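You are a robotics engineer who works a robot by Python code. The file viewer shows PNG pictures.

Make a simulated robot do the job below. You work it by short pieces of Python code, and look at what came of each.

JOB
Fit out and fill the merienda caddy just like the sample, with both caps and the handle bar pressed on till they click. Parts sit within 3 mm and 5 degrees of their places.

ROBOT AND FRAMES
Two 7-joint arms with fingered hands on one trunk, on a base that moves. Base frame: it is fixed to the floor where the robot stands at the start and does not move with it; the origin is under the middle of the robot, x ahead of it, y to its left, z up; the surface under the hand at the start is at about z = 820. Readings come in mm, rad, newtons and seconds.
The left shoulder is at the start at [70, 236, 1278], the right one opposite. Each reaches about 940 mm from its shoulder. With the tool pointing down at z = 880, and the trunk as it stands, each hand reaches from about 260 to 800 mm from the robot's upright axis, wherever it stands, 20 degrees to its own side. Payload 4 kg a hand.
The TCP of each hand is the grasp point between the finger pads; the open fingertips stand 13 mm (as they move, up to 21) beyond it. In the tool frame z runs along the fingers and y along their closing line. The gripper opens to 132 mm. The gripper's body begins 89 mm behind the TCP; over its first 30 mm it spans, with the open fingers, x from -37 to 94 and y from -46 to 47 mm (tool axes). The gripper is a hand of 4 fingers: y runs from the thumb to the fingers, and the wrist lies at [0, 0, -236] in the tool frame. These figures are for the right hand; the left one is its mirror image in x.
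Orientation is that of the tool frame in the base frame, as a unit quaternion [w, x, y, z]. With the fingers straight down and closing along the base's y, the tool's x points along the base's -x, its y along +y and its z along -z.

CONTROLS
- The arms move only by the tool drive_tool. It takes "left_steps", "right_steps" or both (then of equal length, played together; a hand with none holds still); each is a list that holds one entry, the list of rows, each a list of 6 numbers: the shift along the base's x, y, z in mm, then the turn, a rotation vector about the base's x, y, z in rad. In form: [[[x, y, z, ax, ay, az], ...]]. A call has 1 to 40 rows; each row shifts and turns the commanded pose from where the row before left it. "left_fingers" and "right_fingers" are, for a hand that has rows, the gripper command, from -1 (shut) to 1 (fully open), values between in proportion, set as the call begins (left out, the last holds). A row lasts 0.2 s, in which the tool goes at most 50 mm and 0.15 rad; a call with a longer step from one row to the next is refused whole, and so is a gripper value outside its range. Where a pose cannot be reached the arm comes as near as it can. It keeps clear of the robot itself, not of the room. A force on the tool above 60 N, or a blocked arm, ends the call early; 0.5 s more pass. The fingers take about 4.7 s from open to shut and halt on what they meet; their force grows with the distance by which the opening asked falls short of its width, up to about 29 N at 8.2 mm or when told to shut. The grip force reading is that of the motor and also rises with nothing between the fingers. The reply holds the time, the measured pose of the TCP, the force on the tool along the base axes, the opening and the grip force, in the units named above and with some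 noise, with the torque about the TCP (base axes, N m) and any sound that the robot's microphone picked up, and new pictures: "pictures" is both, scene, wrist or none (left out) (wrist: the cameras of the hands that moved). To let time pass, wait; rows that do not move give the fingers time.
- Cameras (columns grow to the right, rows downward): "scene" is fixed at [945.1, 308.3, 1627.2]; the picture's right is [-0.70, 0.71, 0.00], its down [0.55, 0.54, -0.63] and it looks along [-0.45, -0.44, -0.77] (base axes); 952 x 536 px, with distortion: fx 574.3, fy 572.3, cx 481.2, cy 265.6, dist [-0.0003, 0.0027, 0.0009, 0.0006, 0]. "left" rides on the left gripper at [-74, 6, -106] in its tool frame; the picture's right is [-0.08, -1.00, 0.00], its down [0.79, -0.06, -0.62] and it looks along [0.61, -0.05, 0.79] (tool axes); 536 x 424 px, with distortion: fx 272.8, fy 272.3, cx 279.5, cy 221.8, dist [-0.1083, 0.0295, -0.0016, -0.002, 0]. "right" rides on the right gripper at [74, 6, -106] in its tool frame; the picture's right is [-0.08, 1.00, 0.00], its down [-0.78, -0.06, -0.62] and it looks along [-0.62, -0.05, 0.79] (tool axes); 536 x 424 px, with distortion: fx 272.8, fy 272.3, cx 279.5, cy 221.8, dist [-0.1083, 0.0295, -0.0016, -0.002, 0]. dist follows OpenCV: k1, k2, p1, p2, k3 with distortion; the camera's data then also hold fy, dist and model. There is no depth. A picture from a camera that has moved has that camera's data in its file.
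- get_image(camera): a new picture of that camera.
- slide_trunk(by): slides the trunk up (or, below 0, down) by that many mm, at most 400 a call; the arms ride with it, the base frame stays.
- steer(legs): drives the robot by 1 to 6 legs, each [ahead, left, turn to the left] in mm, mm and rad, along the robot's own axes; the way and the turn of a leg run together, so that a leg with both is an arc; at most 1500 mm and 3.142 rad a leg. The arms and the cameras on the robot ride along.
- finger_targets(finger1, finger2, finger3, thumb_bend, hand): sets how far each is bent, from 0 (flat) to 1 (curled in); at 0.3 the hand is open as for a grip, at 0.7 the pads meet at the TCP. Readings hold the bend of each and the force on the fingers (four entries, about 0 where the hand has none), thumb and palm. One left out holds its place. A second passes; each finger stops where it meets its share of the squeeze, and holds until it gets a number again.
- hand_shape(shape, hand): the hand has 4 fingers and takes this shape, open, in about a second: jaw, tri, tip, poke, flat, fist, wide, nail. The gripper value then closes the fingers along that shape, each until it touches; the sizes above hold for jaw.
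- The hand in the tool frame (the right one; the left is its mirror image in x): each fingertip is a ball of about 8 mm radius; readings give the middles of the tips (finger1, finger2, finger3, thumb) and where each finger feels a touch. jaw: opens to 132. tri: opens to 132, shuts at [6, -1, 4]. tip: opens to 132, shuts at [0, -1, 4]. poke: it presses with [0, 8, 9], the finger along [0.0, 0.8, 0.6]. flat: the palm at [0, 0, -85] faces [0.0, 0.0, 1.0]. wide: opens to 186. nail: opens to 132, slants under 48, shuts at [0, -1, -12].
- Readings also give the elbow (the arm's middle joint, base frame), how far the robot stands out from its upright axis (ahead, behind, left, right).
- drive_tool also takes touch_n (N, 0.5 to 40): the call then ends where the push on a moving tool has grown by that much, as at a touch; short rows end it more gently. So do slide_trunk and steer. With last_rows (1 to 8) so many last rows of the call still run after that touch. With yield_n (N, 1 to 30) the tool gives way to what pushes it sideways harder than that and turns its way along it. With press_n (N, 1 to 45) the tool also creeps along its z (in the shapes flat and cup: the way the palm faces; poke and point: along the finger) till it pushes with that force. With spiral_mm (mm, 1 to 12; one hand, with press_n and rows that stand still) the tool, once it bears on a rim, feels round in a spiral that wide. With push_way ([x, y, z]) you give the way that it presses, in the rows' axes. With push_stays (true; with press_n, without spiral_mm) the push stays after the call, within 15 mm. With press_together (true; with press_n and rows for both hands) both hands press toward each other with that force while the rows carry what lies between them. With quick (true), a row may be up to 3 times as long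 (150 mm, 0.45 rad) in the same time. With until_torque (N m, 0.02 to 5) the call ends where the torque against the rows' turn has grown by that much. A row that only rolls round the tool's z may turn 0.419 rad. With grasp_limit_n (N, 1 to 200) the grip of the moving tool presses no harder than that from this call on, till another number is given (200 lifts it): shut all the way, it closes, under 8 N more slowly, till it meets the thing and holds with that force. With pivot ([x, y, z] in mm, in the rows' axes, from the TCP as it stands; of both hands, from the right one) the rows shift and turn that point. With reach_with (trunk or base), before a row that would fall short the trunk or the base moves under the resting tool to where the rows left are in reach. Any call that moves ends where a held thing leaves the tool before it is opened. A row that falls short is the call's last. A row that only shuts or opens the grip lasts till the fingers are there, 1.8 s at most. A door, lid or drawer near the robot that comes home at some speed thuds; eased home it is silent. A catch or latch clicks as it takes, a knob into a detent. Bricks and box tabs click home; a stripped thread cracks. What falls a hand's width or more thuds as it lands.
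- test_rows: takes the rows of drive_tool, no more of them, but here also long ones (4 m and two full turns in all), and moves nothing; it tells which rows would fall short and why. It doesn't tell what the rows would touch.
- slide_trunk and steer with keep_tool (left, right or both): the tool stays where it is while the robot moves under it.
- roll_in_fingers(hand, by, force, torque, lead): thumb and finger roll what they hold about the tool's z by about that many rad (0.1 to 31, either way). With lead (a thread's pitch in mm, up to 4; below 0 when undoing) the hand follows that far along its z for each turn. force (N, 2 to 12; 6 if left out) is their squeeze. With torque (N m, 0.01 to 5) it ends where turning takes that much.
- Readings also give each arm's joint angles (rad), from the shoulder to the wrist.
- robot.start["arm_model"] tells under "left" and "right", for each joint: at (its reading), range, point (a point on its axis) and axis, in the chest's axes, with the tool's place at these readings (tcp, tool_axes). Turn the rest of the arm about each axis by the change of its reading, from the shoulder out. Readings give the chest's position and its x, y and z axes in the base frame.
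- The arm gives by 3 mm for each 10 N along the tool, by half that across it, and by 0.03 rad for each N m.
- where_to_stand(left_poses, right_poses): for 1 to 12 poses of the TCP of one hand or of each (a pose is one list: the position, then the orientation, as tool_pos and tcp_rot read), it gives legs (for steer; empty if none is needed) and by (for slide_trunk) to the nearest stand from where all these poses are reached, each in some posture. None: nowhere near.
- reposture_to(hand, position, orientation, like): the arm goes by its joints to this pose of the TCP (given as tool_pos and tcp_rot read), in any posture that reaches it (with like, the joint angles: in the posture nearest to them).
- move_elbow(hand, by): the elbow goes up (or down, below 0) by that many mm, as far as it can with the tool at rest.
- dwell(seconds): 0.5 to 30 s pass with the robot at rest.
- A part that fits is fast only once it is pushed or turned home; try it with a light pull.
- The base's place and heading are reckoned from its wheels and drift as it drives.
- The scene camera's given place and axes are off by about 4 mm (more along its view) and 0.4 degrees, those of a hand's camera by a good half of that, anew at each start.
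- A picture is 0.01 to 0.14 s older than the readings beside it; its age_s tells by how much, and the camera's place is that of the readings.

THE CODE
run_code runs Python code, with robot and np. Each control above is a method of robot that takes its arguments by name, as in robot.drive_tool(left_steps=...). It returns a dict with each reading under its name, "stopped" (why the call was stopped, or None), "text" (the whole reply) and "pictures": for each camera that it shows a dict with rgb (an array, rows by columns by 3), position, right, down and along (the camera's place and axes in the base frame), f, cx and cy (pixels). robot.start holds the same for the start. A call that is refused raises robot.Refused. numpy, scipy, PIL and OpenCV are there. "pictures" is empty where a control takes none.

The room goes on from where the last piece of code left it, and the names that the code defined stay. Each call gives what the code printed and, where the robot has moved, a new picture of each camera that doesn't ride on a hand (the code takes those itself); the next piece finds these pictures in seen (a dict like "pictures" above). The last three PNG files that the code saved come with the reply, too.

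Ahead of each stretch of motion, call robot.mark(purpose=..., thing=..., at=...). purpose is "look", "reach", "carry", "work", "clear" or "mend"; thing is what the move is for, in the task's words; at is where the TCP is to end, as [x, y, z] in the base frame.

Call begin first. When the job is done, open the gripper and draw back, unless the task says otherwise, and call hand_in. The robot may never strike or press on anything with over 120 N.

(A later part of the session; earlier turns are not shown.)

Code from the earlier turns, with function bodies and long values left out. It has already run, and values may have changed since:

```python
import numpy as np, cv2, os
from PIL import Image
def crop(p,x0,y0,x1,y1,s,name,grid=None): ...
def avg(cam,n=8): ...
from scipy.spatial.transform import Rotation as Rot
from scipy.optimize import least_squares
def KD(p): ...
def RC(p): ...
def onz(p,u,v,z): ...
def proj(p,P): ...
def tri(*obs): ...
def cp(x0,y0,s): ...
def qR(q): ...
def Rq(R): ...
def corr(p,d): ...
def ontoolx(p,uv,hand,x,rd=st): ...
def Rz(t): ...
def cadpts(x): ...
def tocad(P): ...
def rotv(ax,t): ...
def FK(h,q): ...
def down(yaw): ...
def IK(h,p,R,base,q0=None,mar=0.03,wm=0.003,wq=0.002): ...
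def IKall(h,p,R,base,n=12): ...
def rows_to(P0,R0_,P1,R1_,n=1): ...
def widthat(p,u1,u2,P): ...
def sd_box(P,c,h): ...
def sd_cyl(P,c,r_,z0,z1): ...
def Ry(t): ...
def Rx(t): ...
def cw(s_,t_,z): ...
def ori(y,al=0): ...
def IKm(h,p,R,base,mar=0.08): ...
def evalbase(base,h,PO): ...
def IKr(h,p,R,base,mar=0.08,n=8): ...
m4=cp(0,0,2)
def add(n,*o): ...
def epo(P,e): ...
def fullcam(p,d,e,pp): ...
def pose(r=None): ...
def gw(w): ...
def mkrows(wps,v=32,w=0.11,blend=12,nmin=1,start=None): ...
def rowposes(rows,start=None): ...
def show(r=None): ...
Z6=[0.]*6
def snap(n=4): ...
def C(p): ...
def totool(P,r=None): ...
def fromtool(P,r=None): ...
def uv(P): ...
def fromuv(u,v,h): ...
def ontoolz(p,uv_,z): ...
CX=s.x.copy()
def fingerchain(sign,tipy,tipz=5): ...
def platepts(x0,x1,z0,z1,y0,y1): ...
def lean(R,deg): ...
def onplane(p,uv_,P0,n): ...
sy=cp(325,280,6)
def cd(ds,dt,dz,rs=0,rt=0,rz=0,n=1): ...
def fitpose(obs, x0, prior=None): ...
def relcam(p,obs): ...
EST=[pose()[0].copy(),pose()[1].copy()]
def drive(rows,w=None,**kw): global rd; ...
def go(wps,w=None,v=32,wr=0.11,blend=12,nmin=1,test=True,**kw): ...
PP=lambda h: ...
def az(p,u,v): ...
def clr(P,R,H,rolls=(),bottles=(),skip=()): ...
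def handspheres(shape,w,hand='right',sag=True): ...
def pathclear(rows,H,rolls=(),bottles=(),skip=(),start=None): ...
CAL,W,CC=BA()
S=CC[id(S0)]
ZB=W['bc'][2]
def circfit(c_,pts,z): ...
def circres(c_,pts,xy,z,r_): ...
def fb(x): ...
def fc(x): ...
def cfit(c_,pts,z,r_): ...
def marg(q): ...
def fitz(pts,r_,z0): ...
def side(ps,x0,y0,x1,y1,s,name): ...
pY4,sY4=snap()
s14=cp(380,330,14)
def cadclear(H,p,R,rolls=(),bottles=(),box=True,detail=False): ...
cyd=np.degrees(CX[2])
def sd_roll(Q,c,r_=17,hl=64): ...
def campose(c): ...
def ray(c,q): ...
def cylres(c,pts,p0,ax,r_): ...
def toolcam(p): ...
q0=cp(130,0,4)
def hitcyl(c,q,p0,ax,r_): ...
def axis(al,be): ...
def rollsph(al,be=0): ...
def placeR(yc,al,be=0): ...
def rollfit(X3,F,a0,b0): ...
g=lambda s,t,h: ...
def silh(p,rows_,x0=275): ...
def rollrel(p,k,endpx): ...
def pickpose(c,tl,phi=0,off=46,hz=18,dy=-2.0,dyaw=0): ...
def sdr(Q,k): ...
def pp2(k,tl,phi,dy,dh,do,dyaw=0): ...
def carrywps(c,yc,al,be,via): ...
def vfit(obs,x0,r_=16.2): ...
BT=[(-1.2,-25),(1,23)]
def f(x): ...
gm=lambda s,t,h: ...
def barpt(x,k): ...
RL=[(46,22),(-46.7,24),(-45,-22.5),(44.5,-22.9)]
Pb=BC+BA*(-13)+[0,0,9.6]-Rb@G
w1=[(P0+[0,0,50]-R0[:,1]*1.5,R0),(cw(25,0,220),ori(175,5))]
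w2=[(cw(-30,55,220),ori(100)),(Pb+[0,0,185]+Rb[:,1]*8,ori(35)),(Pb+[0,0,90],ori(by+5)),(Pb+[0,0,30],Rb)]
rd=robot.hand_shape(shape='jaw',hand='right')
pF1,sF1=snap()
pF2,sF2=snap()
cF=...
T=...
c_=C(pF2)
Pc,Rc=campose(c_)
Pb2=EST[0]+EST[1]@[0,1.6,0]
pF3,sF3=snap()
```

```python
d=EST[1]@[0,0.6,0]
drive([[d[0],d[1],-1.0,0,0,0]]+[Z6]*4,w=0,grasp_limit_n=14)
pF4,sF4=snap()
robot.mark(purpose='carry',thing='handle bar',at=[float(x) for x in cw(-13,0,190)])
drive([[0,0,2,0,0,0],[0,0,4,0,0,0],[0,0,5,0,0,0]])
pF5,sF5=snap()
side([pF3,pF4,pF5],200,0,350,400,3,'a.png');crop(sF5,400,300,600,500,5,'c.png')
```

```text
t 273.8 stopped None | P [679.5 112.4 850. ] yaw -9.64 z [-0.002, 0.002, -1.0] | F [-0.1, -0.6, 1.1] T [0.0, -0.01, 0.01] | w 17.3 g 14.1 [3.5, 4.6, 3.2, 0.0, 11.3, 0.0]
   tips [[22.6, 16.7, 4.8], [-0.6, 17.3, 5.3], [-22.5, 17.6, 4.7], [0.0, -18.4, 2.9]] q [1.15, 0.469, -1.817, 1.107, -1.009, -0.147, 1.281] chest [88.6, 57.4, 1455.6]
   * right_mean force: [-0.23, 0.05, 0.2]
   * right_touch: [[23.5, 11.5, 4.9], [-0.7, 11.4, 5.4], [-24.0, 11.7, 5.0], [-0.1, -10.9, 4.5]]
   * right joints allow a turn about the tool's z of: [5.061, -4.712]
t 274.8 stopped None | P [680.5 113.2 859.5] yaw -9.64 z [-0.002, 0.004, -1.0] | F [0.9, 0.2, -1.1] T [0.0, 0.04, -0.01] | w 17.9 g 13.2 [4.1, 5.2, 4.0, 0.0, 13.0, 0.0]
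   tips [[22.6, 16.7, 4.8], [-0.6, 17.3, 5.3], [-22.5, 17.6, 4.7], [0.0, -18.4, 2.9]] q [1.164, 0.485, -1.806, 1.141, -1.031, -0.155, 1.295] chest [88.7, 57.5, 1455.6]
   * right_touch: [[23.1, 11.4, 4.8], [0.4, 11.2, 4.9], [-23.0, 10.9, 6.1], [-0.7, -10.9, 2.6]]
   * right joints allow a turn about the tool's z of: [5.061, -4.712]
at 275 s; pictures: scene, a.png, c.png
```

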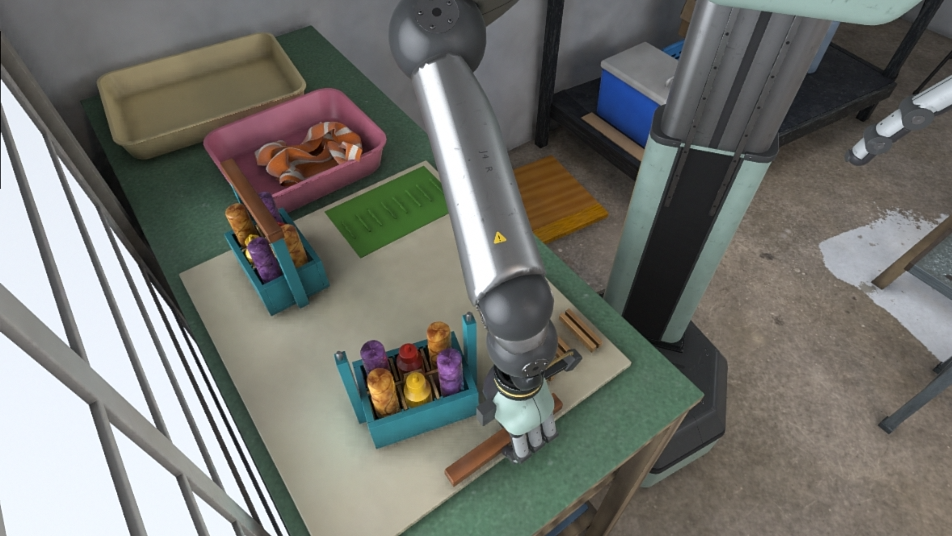

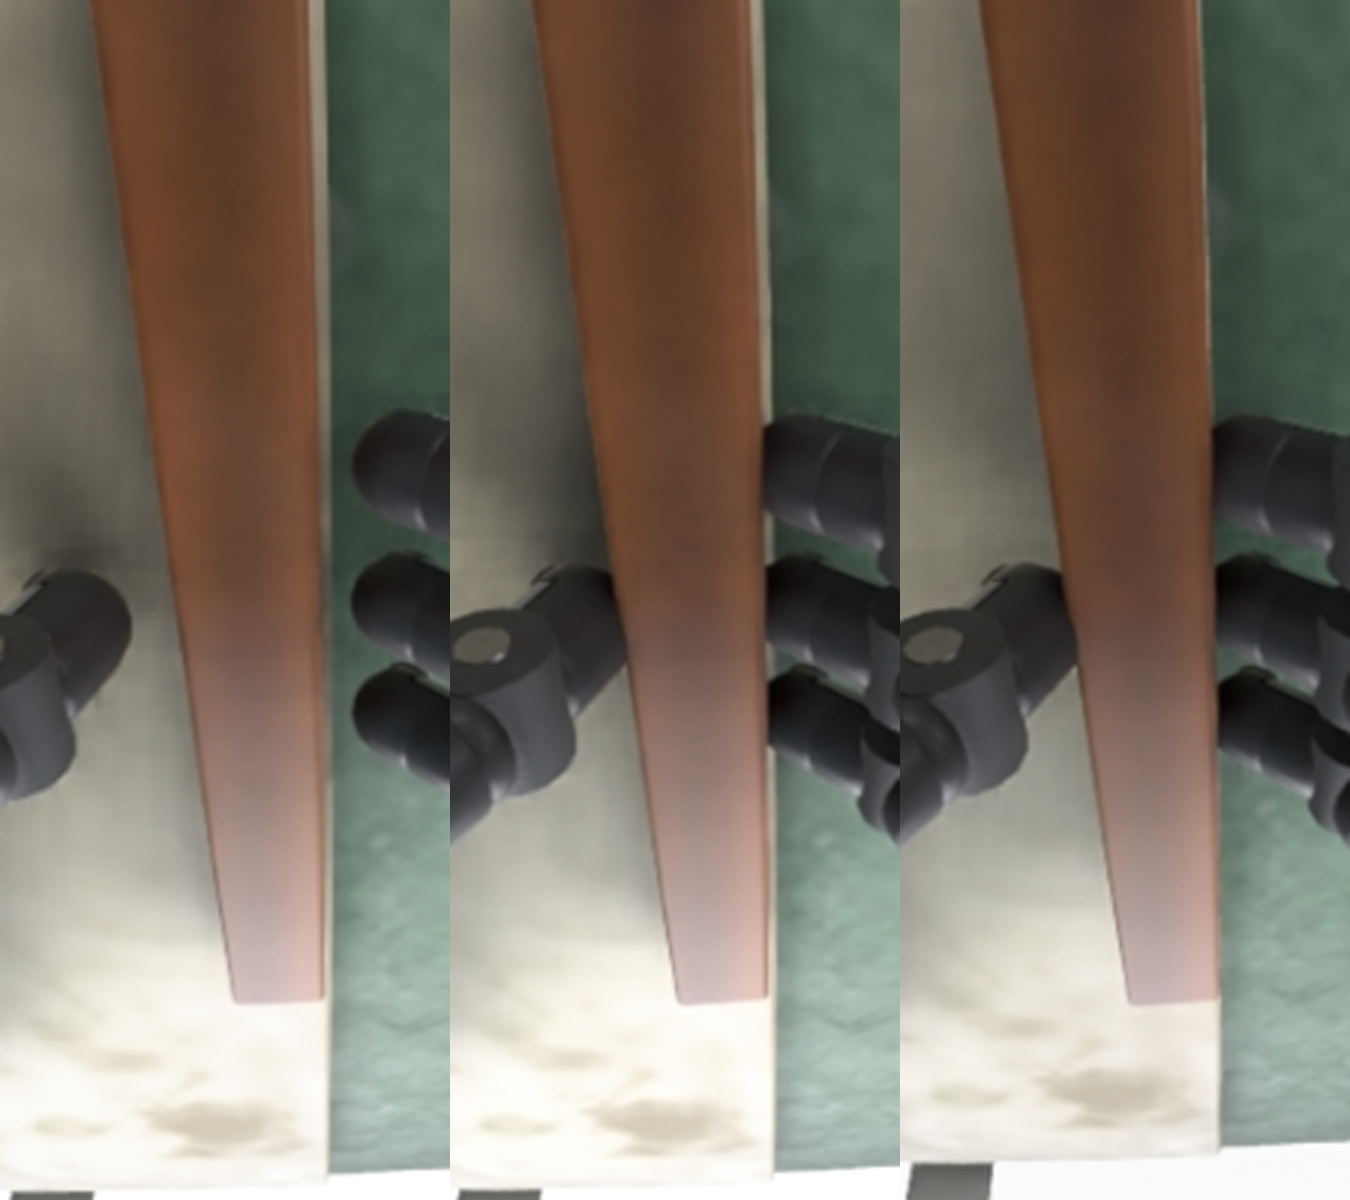

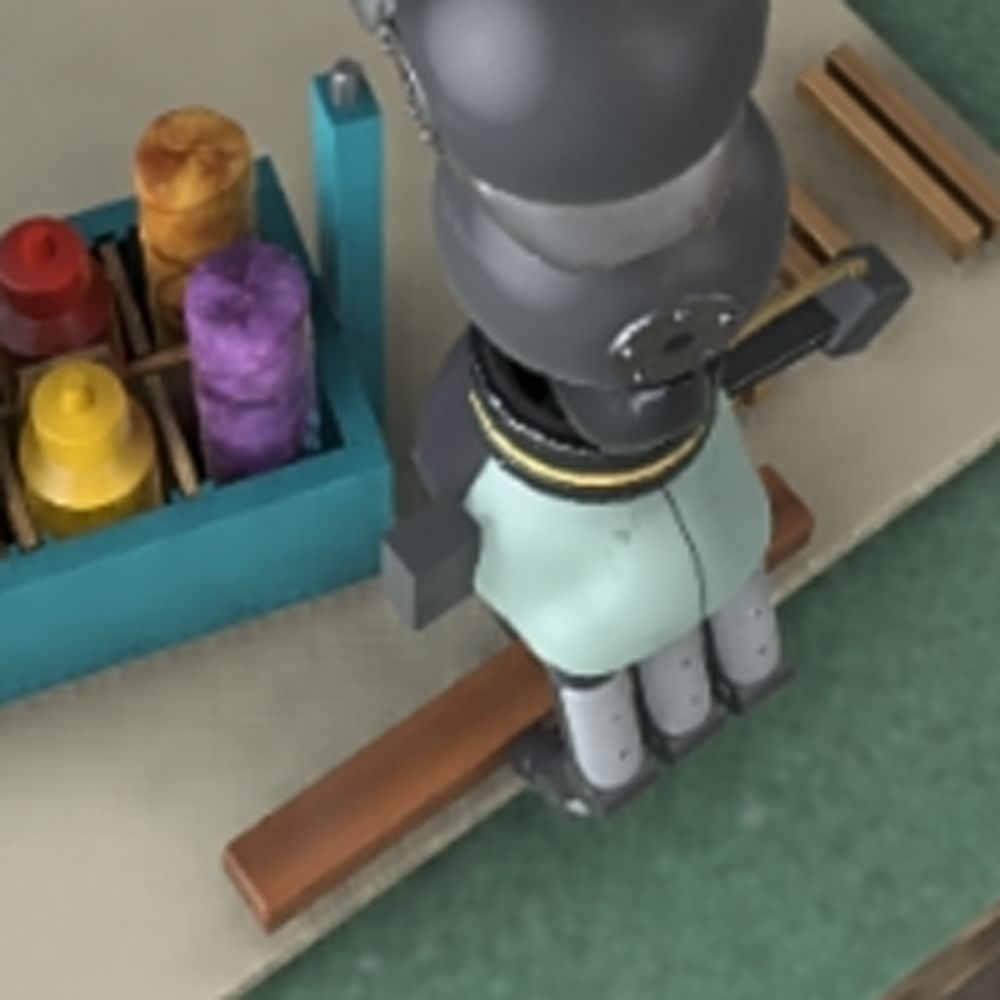

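```python
P0=EST[0].copy();Rh=ori(cyd)
HBar=np.r_[handspheres('jaw',18),[[x,y,10,5] for x in np.arange(-104,80,6) for y in (-6,6)]]
wps=[(P0+[0,0,150],EST[1]),(cw(-70,70,222),ori(-17)),(cw(-16,4,220),Rh),(cw(-13,0,204),Rh)]
rows=mkrows(wps,28,0.1,8,start=tuple(EST));print(len(rows),pathclear(rows,HBar,RL,BT))
go(wps,v=28,wr=0.1,blend=8)
pG1,sG1=snap()
Image.fromarray(cv2.resize(pG1['rgb'],None,fx=2,fy=2,interpolation=cv2.INTER_CUBIC)).save('a.png');crop(pG1,130,0,400,280,4,'b.png');crop(sG1,320,280,500,460,6,'c.png')
```

```text
14 {'box': 9.3, 'post-1': 4.8, 'post1': 4.7, 'roll(-46.7, 24)': 30.9, 'board': 14.1}
t 278.1 stopped None | P [ 722.4  -25.5 1037.1] yaw -26.02 z [-0.002, -0.008, -1.0] | F [0.0, -0.1, 0.1] T [0.02, -0.01, -0.01] | w 17.6 g 13.9 [3.5, 5.7, 3.4, 0.0, 12.8, 0.0]
   tips [[22.6, 16.7, 4.8], [-0.6, 17.3, 5.3], [-22.5, 17.6, 4.7], [0.0, -18.4, 2.9]] q [1.581, 0.935, -1.916, 1.604, -1.237, -0.009, 1.59] chest [90.6, 58.0, 1456.6]
   * right_touch: [[24.2, 10.0, 5.1], [0.3, 10.6, 4.2], [-22.4, 10.8, 4.8], [0.1, -11.8, 3.6]]
   * right joints allow a turn about the tool's z of: [1.396, -4.712]
at 278 s; pictures: scene, a.png, b.png, c.png
```

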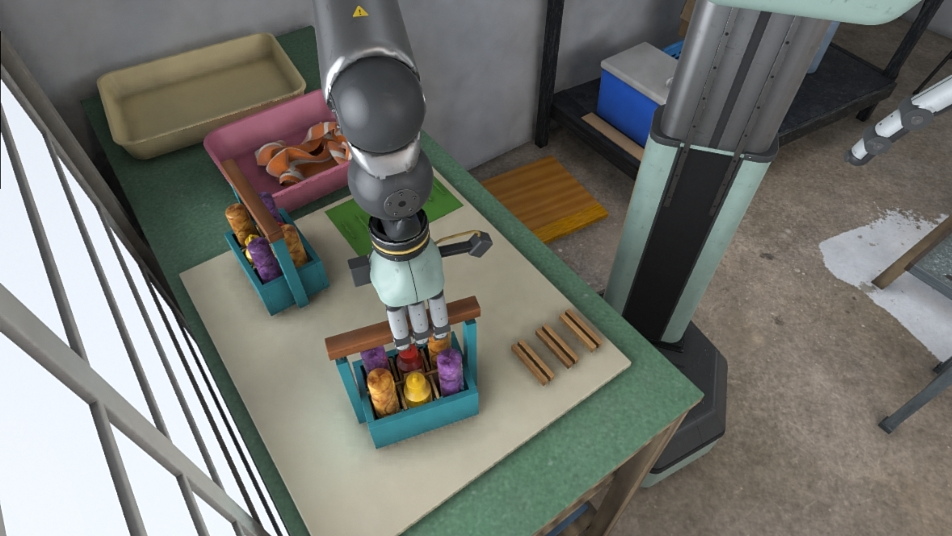

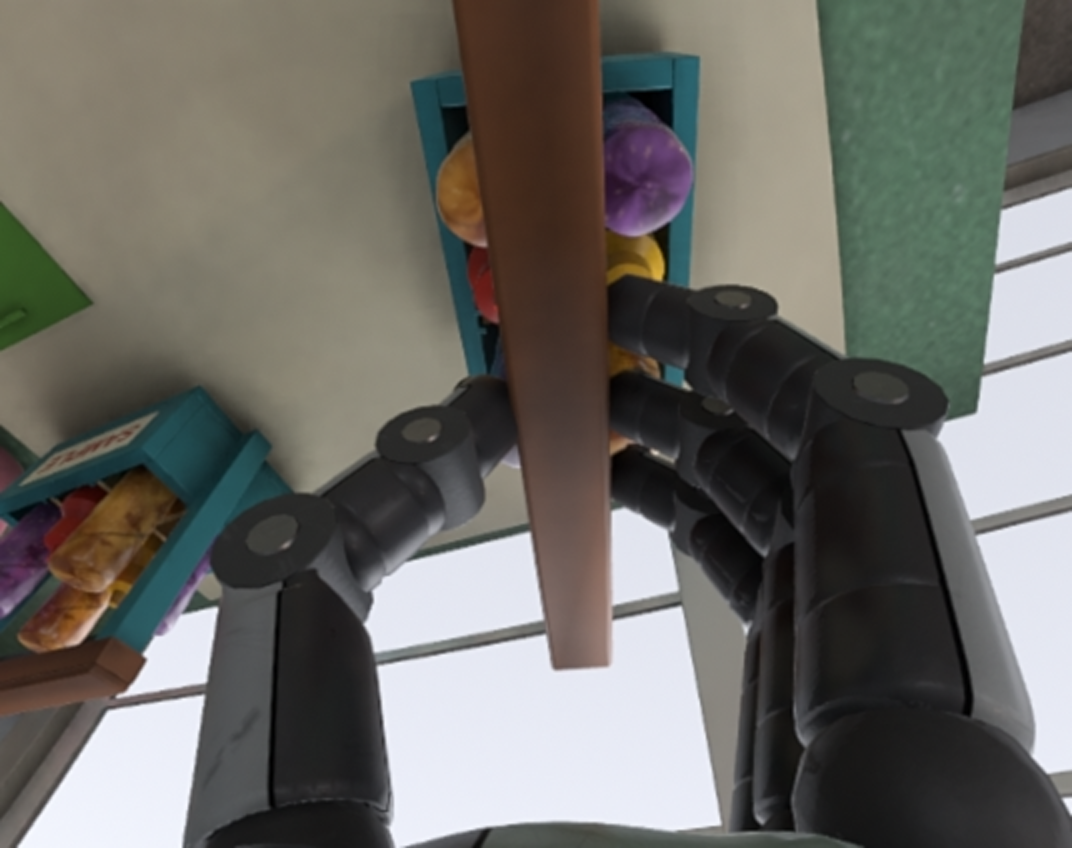

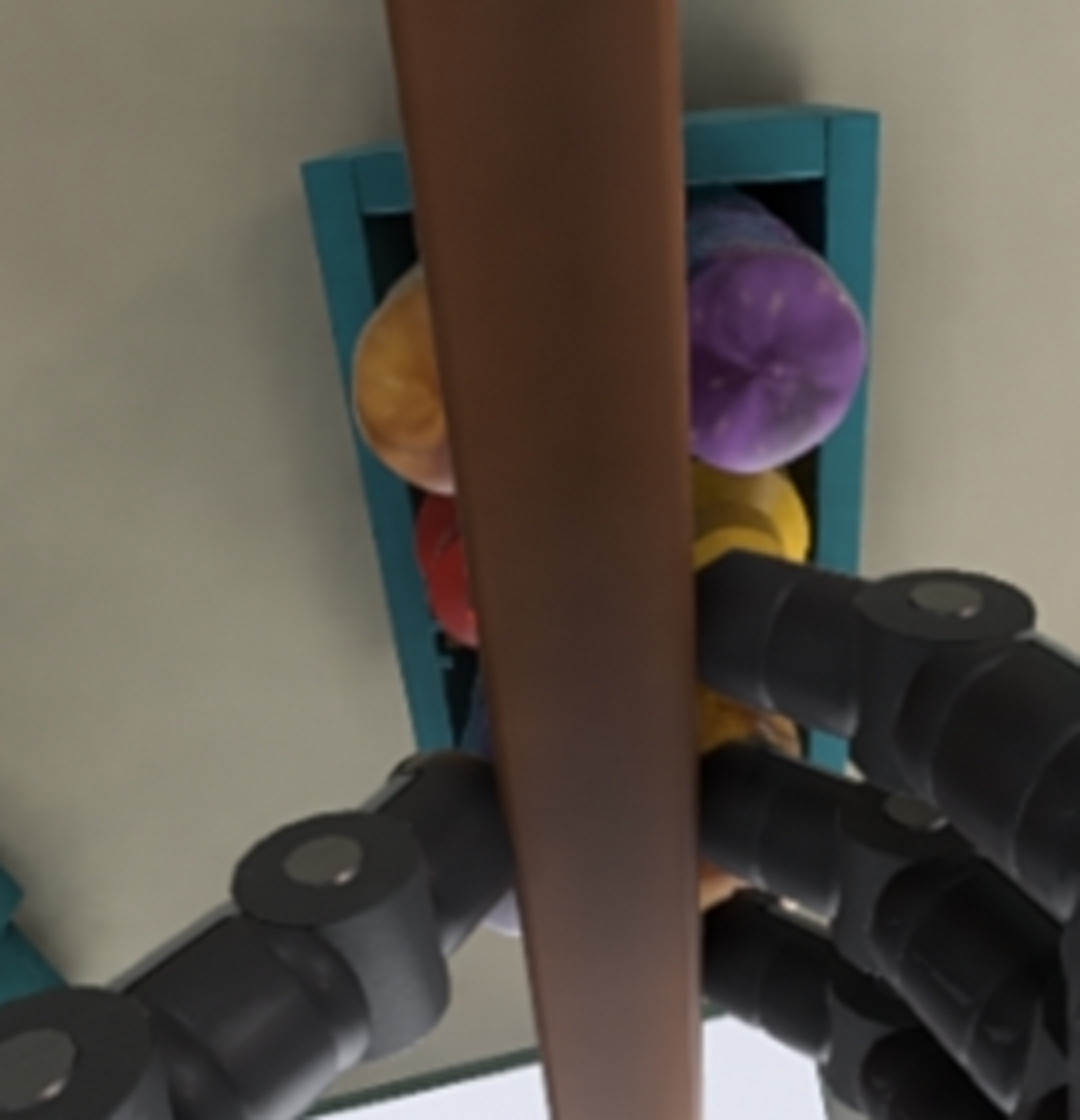

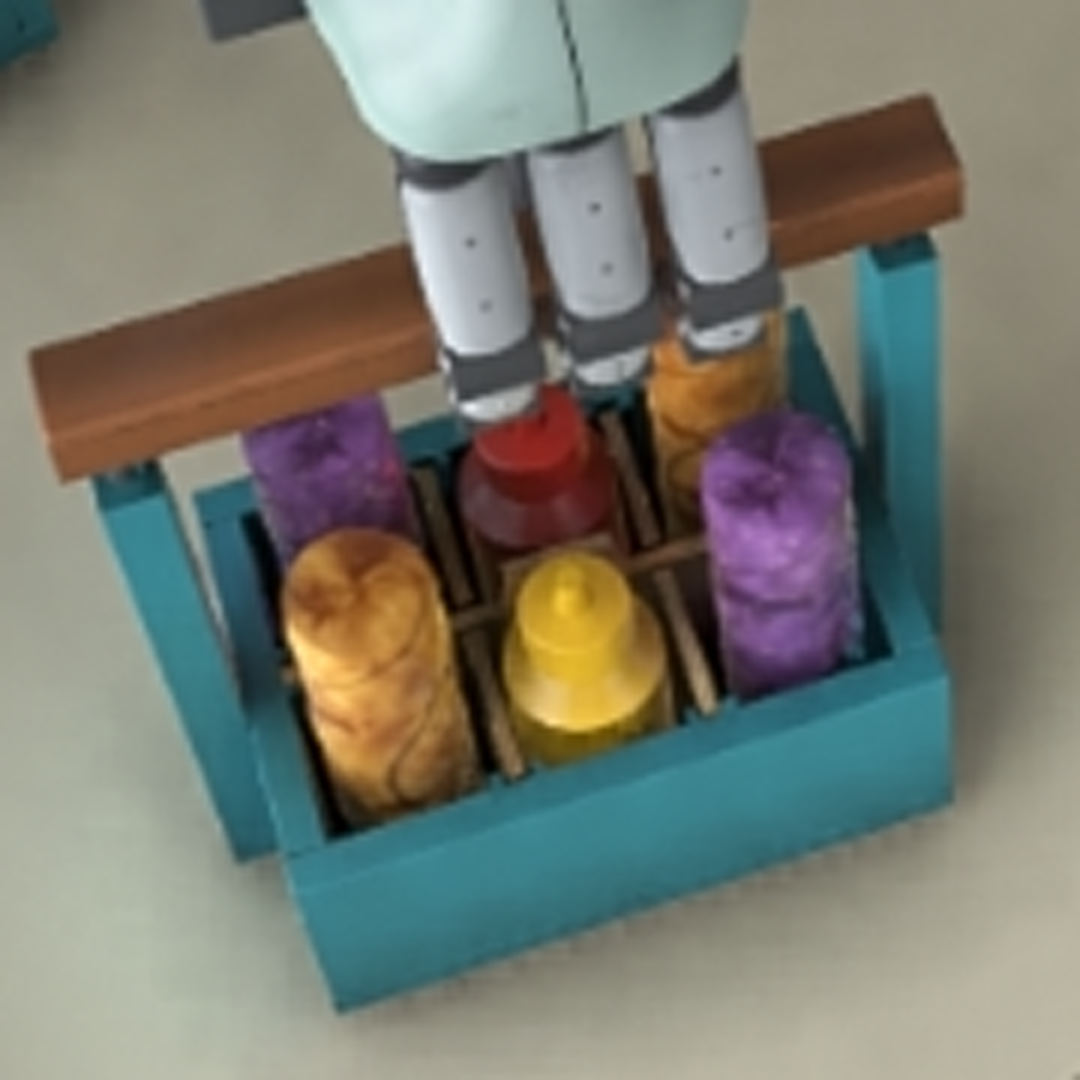

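```python
sg=cp(320,280,6)
def lined(c,q,A,B):
    o,d=ray(c,*q);n=np.cross(d,B-A);return (o-A)@n/np.linalg.norm(n)
c0=C(pG1)
pobs=[(W['c--'],q0(301,165)),(W['ci--'],q0(362,215)),(W['c-+'],q0(880,112)),(W['ci-+'],q0(825,179))]
lobs=[(q0(420,750),W['c--'],W['c+-']),(q0(372,520),W['c--'],W['c+-']),(q0(859,570),W['c-+'],W['c++']),(q0(845,770),W['c-+'],W['c++']),(q0(452,740),W['ci--'],W['ci+-']),(q0(817,540),W['ci-+'],W['ci++'])]
def f(d):
    c=corr(c0,d);return np.r_[np.concatenate([(proj(c,X)[0]-o)/0.35 for X,o in pobs]),[lined(c,*l)/0.4 for l in lobs],d/[1,1,1,.003,.003,.003]]
s=least_squares(f,np.zeros(6),x_scale=[1,1,1,.01,.01,.01]);cG=corr(c0,s.x);print(s.x[:3],np.degrees(s.x[3:]),np.round(s.fun,1))
Pc,Rc=campose(cG);print('TCP',tocad(Pc),tocad(EST[0]),np.degrees(Rot.from_matrix(Rz(-CX[2])@Rc@ori(0).T).as_rotvec()))
def bp(x,a,b,h): return cw(*x[:3])+Rz(CX[2])@Rot.from_rotvec(np.radians([0,x[3],x[4]])).apply([a*x[5]/2,b*x[6]/2,h])
Lh=[q0(*q) for q in [(386,5),(424,270),(458,520),(495,770),(523,950),(551,1110)]]+[m4(553,667)];Rr=[q0(*q) for q in [(680,5),(689,270),(694,520),(700,880),(703,1110)]]+[m4(611,664)]
So=[(sg(61,485),(1,1,0)),(sg(964,216),(-1,1,0)),(sg(26,353),(1,-1,16)),(sg(929,91),(-1,-1,16)),(sg(966,168),(-1,1,15.5))]
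def f(x): return np.r_[[lined(cG,q,bp(x,-1,-1,15.5),bp(x,1,-1,15.5))/0.25 for q in Lh],[lined(cG,q,bp(x,-1,1,15.5),bp(x,1,1,15.5))/0.25 for q in Rr],lined(cG,m4(582,668),bp(x,1,-1,16),bp(x,1,1,16))/0.6,
   np.concatenate([(proj(S,bp(x,*k))[0]-q)/0.5 for q,k in So])]
s=least_squares(f,[0,0,189,0,0,191,22]);print(np.round(s.x,2),np.round(s.fun,1))
```

```text
[1.15 0.51 1.35] [-0.09  0.03  0.17] [-0.8 -1.   1.   0.6  0.4  2.1 -0.  -1.4 -1.1 -0.5 -0.6  0.1  2.4 -0.7  1.1  0.5  1.3 -0.5  0.1  1. ]
TCP [-11.97  -2.07 202.24] [-12.67  -0.64 203.54] [-0.08 -0.04 -0.14]
[ -0.41  -2.59 187.29   0.25  -0.52 192.46  21.97] [ 0.1  0.2  1.   1.1  0.8 -1.1 -1.7 -0.4 -0.8 -0.3  0.   0.   2.   1.8 -0.4 -0.9  0.2 -1.4 -0.9 -0.3  0.1 -0.8 -0.7  0.7]
at 278 s; pictures: none, as the robot has not moved
```

```python
rows=cd(0.4,2.5,0,0,-0.15,0.5,n=2)+cd(0,0,-15,n=12)
drive(rows,touch_n=4)
print(tocad(pose()[0]))
pG2,sG2=snap()
crop(pG2,130,0,400,280,4,'b.png');crop(sG2,320,280,500,460,6,'c.png');side([pG1,pG2],200,0,350,400,3,'a.png')
```

```text
t 281.6 stopped stopped in row 14 (right hand): the force on the tool changed by as much as was asked; the commanded pose now lies on the row's line, as far along as the tool got | P [ 723.9  -23.  1024.8] yaw -25.29 z [-0.003, -0.005, -1.0] | F [-1.0, -0.4, 1.5] T [0.02, -0.05, 0.0] | w 17.5 g 14.1 [3.8, 5.9, 3.5, 0.0, 13.5, 0.0]
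   tips [[22.6, 16.7, 4.8], [-0.1, 16.4, 5.3], [-23.7, 16.0, 4.4], [-0.3, -18.1, 3.7]] q [1.555, 0.92, -1.918, 1.573, -1.213, -0.014, 1.567] chest [90.1, 57.9, 1456.6]
   * right_touch: [[22.9, 11.1, 5.0], [0.2, 10.7, 4.8], [-23.4, 10.6, 4.8], [-0.6, -10.7, 4.2]]
   * right joints allow a turn about the tool's z of: [1.571, -4.712]
   * stopped in row 14 (right hand): the force on the tool changed by as much as was asked; the commanded pose now lies on the row's line, as far along as the tool got
[-11.64   0.76 190.18]
at 282 s; pictures: scene, b.png, c.png, a.png
```

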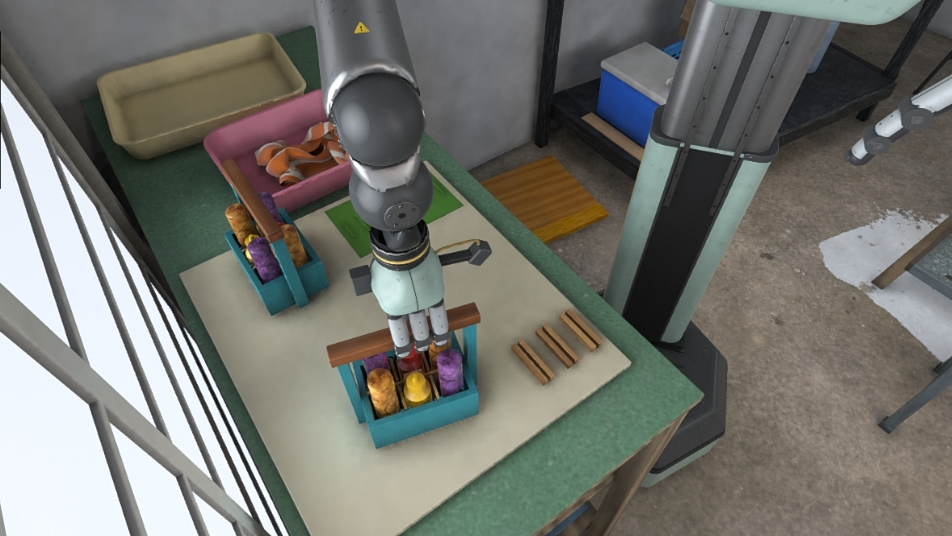

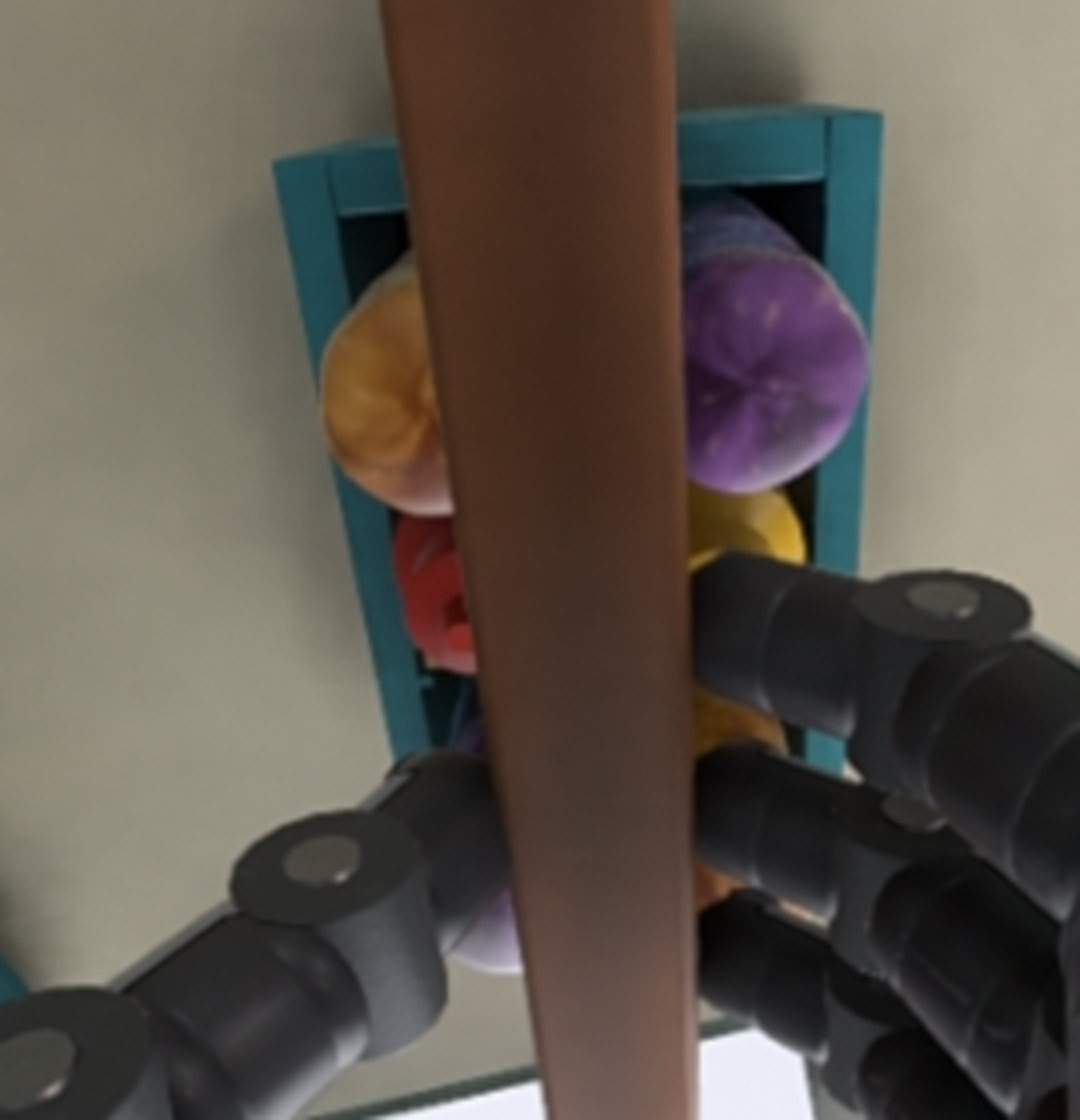

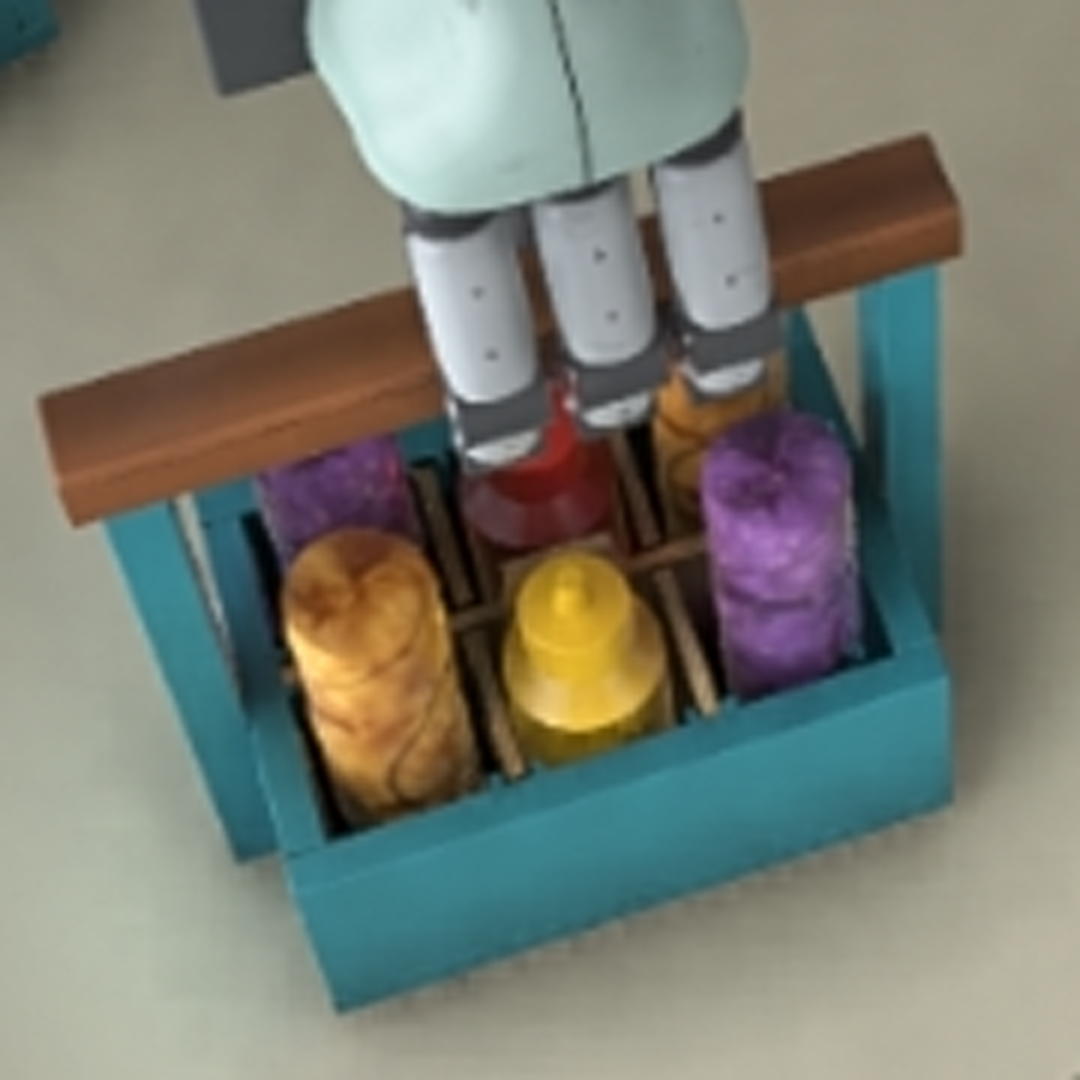

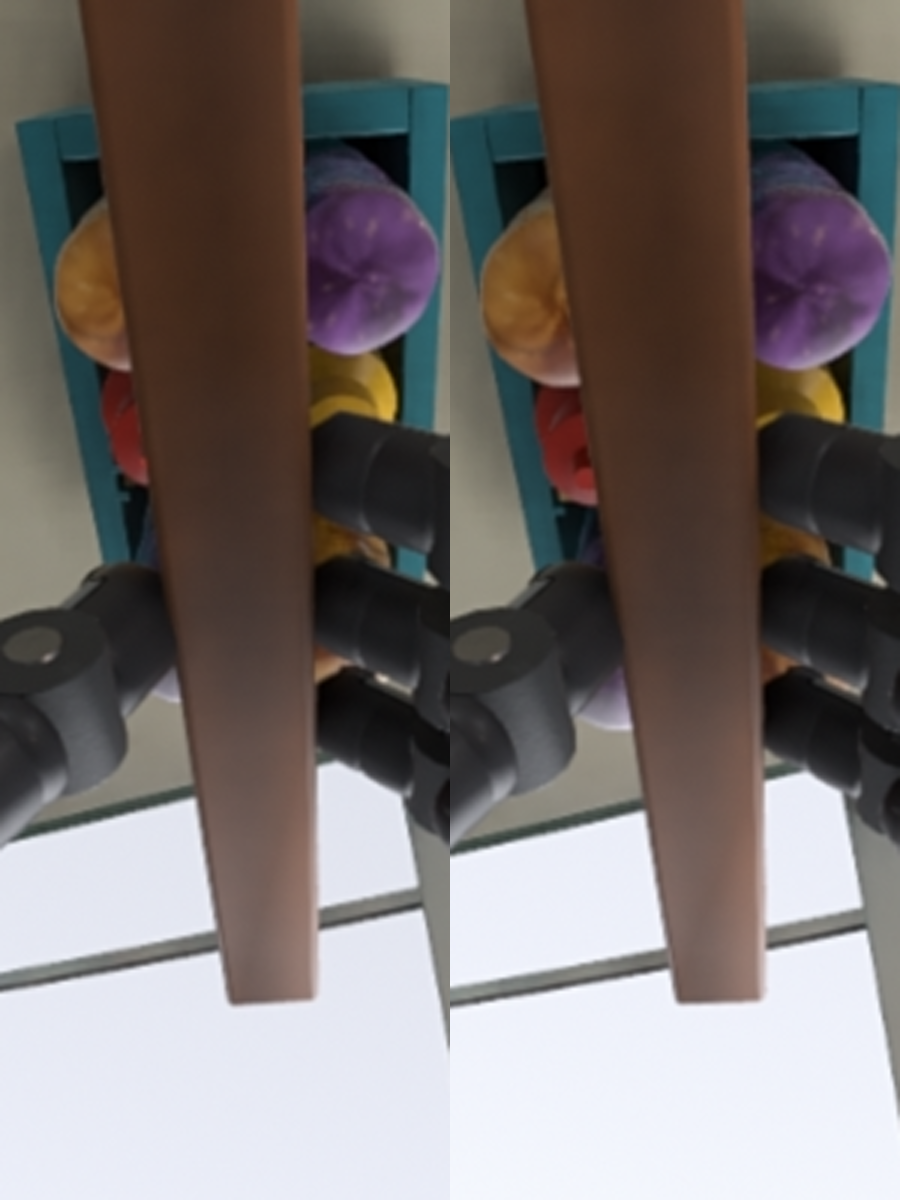

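```python
robot.mark(purpose='work',thing='handle bar',at=[float(x) for x in cw(-12,0,186)])
drive([Z6]+cd(0,0,-13,n=13),grasp_limit_n=28,touch_n=30)
print(tocad(pose()[0]))
pG3,sG3=snap()
side([sG2,sG3],320,290,490,390,5,'c.png');side([pG2,pG3],200,0,350,400,3,'a.png')
```

```text
t 284.5 stopped None | P [ 722.5  -21.8 1022.2] yaw -25.43 z [0.003, -0.005, -1.0] | F [-2.2, -4.6, 23.3] T [0.02, 0.02, 0.01] | w 17.8 g 27.7 [9.3, 10.7, 9.3, 0.0, 34.3, 0.0]
   tips [[22.5, 16.6, 3.8], [0.3, 15.1, 3.6], [-23.0, 15.6, 3.3], [0.2, -18.2, 2.9]] q [1.543, 0.913, -1.916, 1.557, -1.204, -0.016, 1.56] chest [86.7, 58.0, 1454.7]
   * right_touch: [[23.4, 10.3, 4.1], [-0.4, 10.2, 4.3], [-23.5, 10.0, 3.7], [0.2, -11.2, 3.2]]
   * right joints allow a turn about the tool's z of: [1.571, -4.712]
   * heard: snap
[-13.42   1.23 187.58]
at 285 s; pictures: scene, c.png, a.png
```

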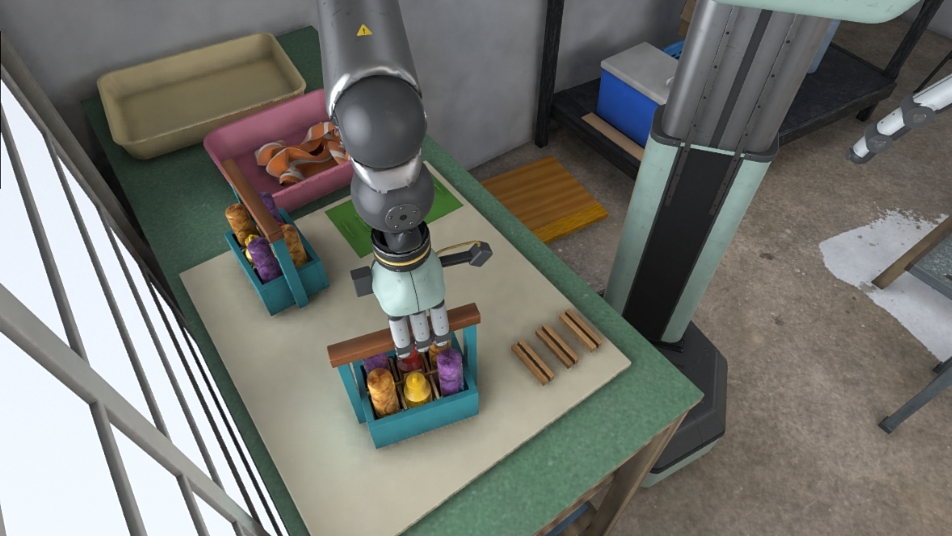

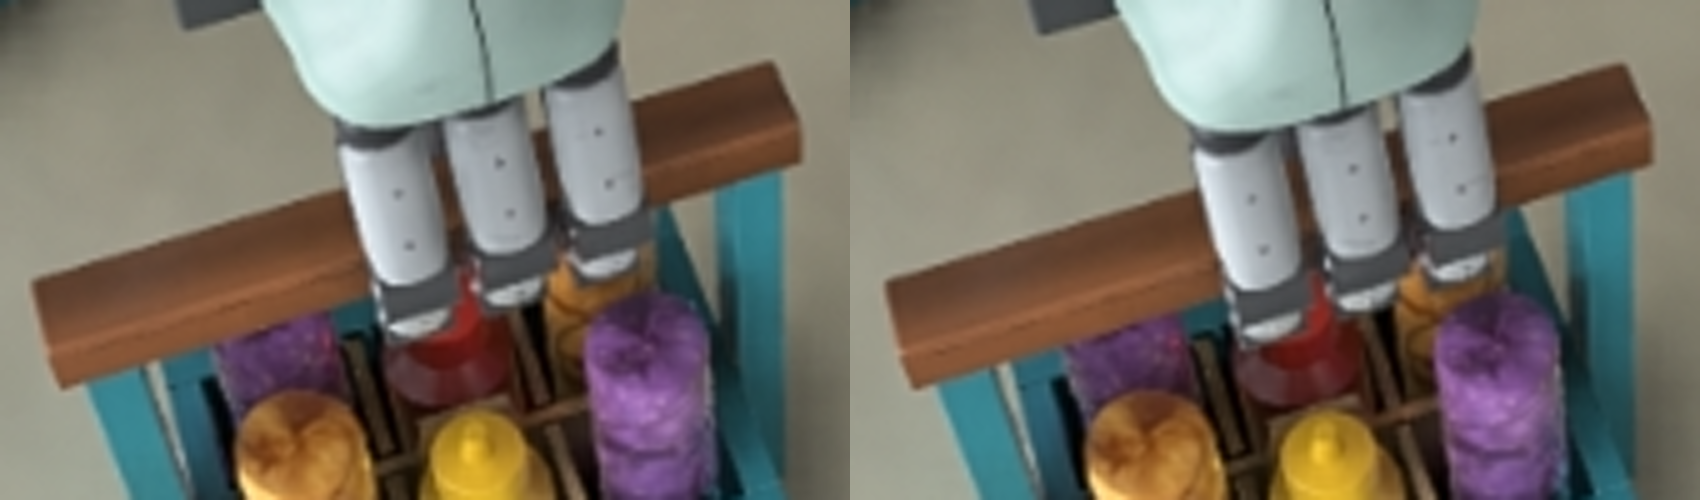

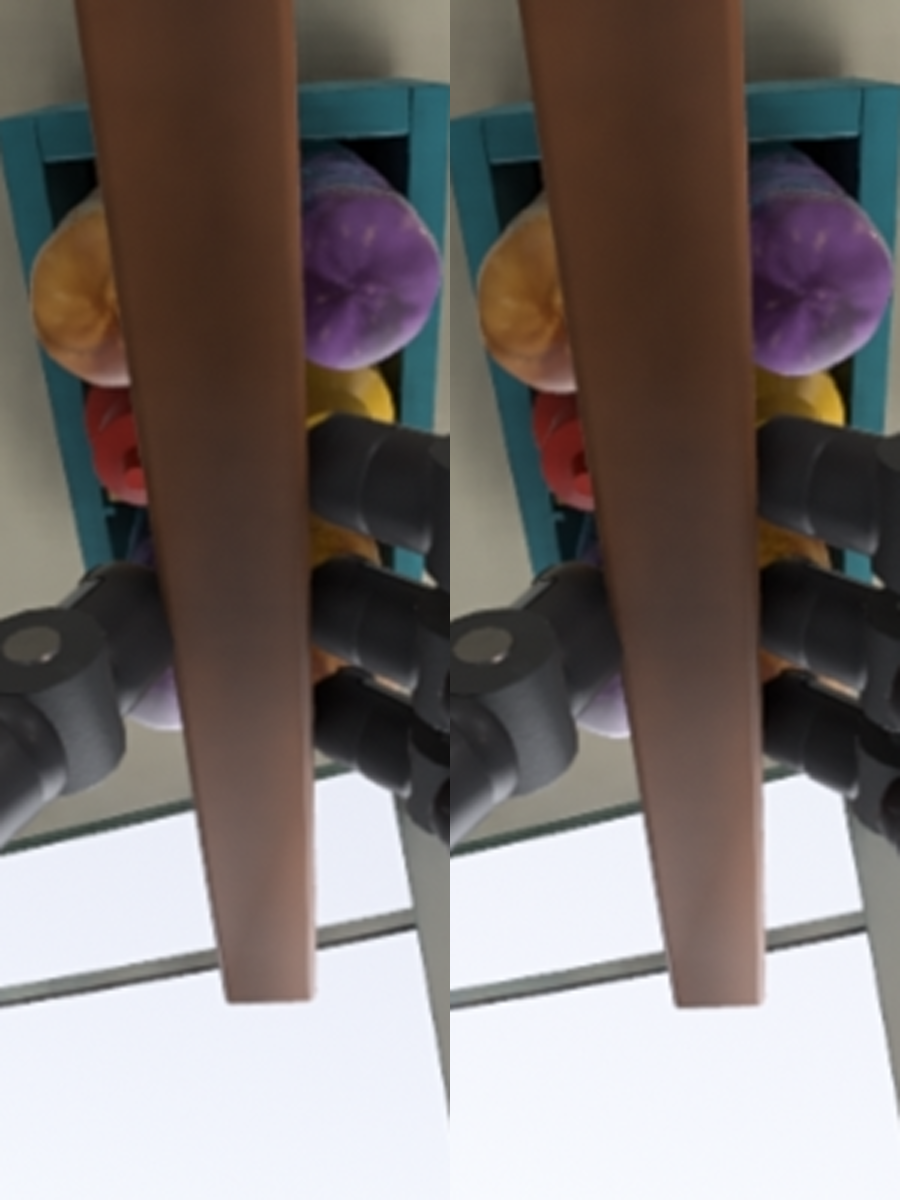

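```python
print([l for l in rd['text'].split('\n') if 'heard' in l])
crop(sG3,320,330,370,380,16,'a.png');crop(sG3,445,292,495,342,16,'b.png');crop(sG3,210,145,330,320,6,'c.png')
```

```text
['heard: snap']
at 285 s; pictures: a.png, b.png, c.png
```

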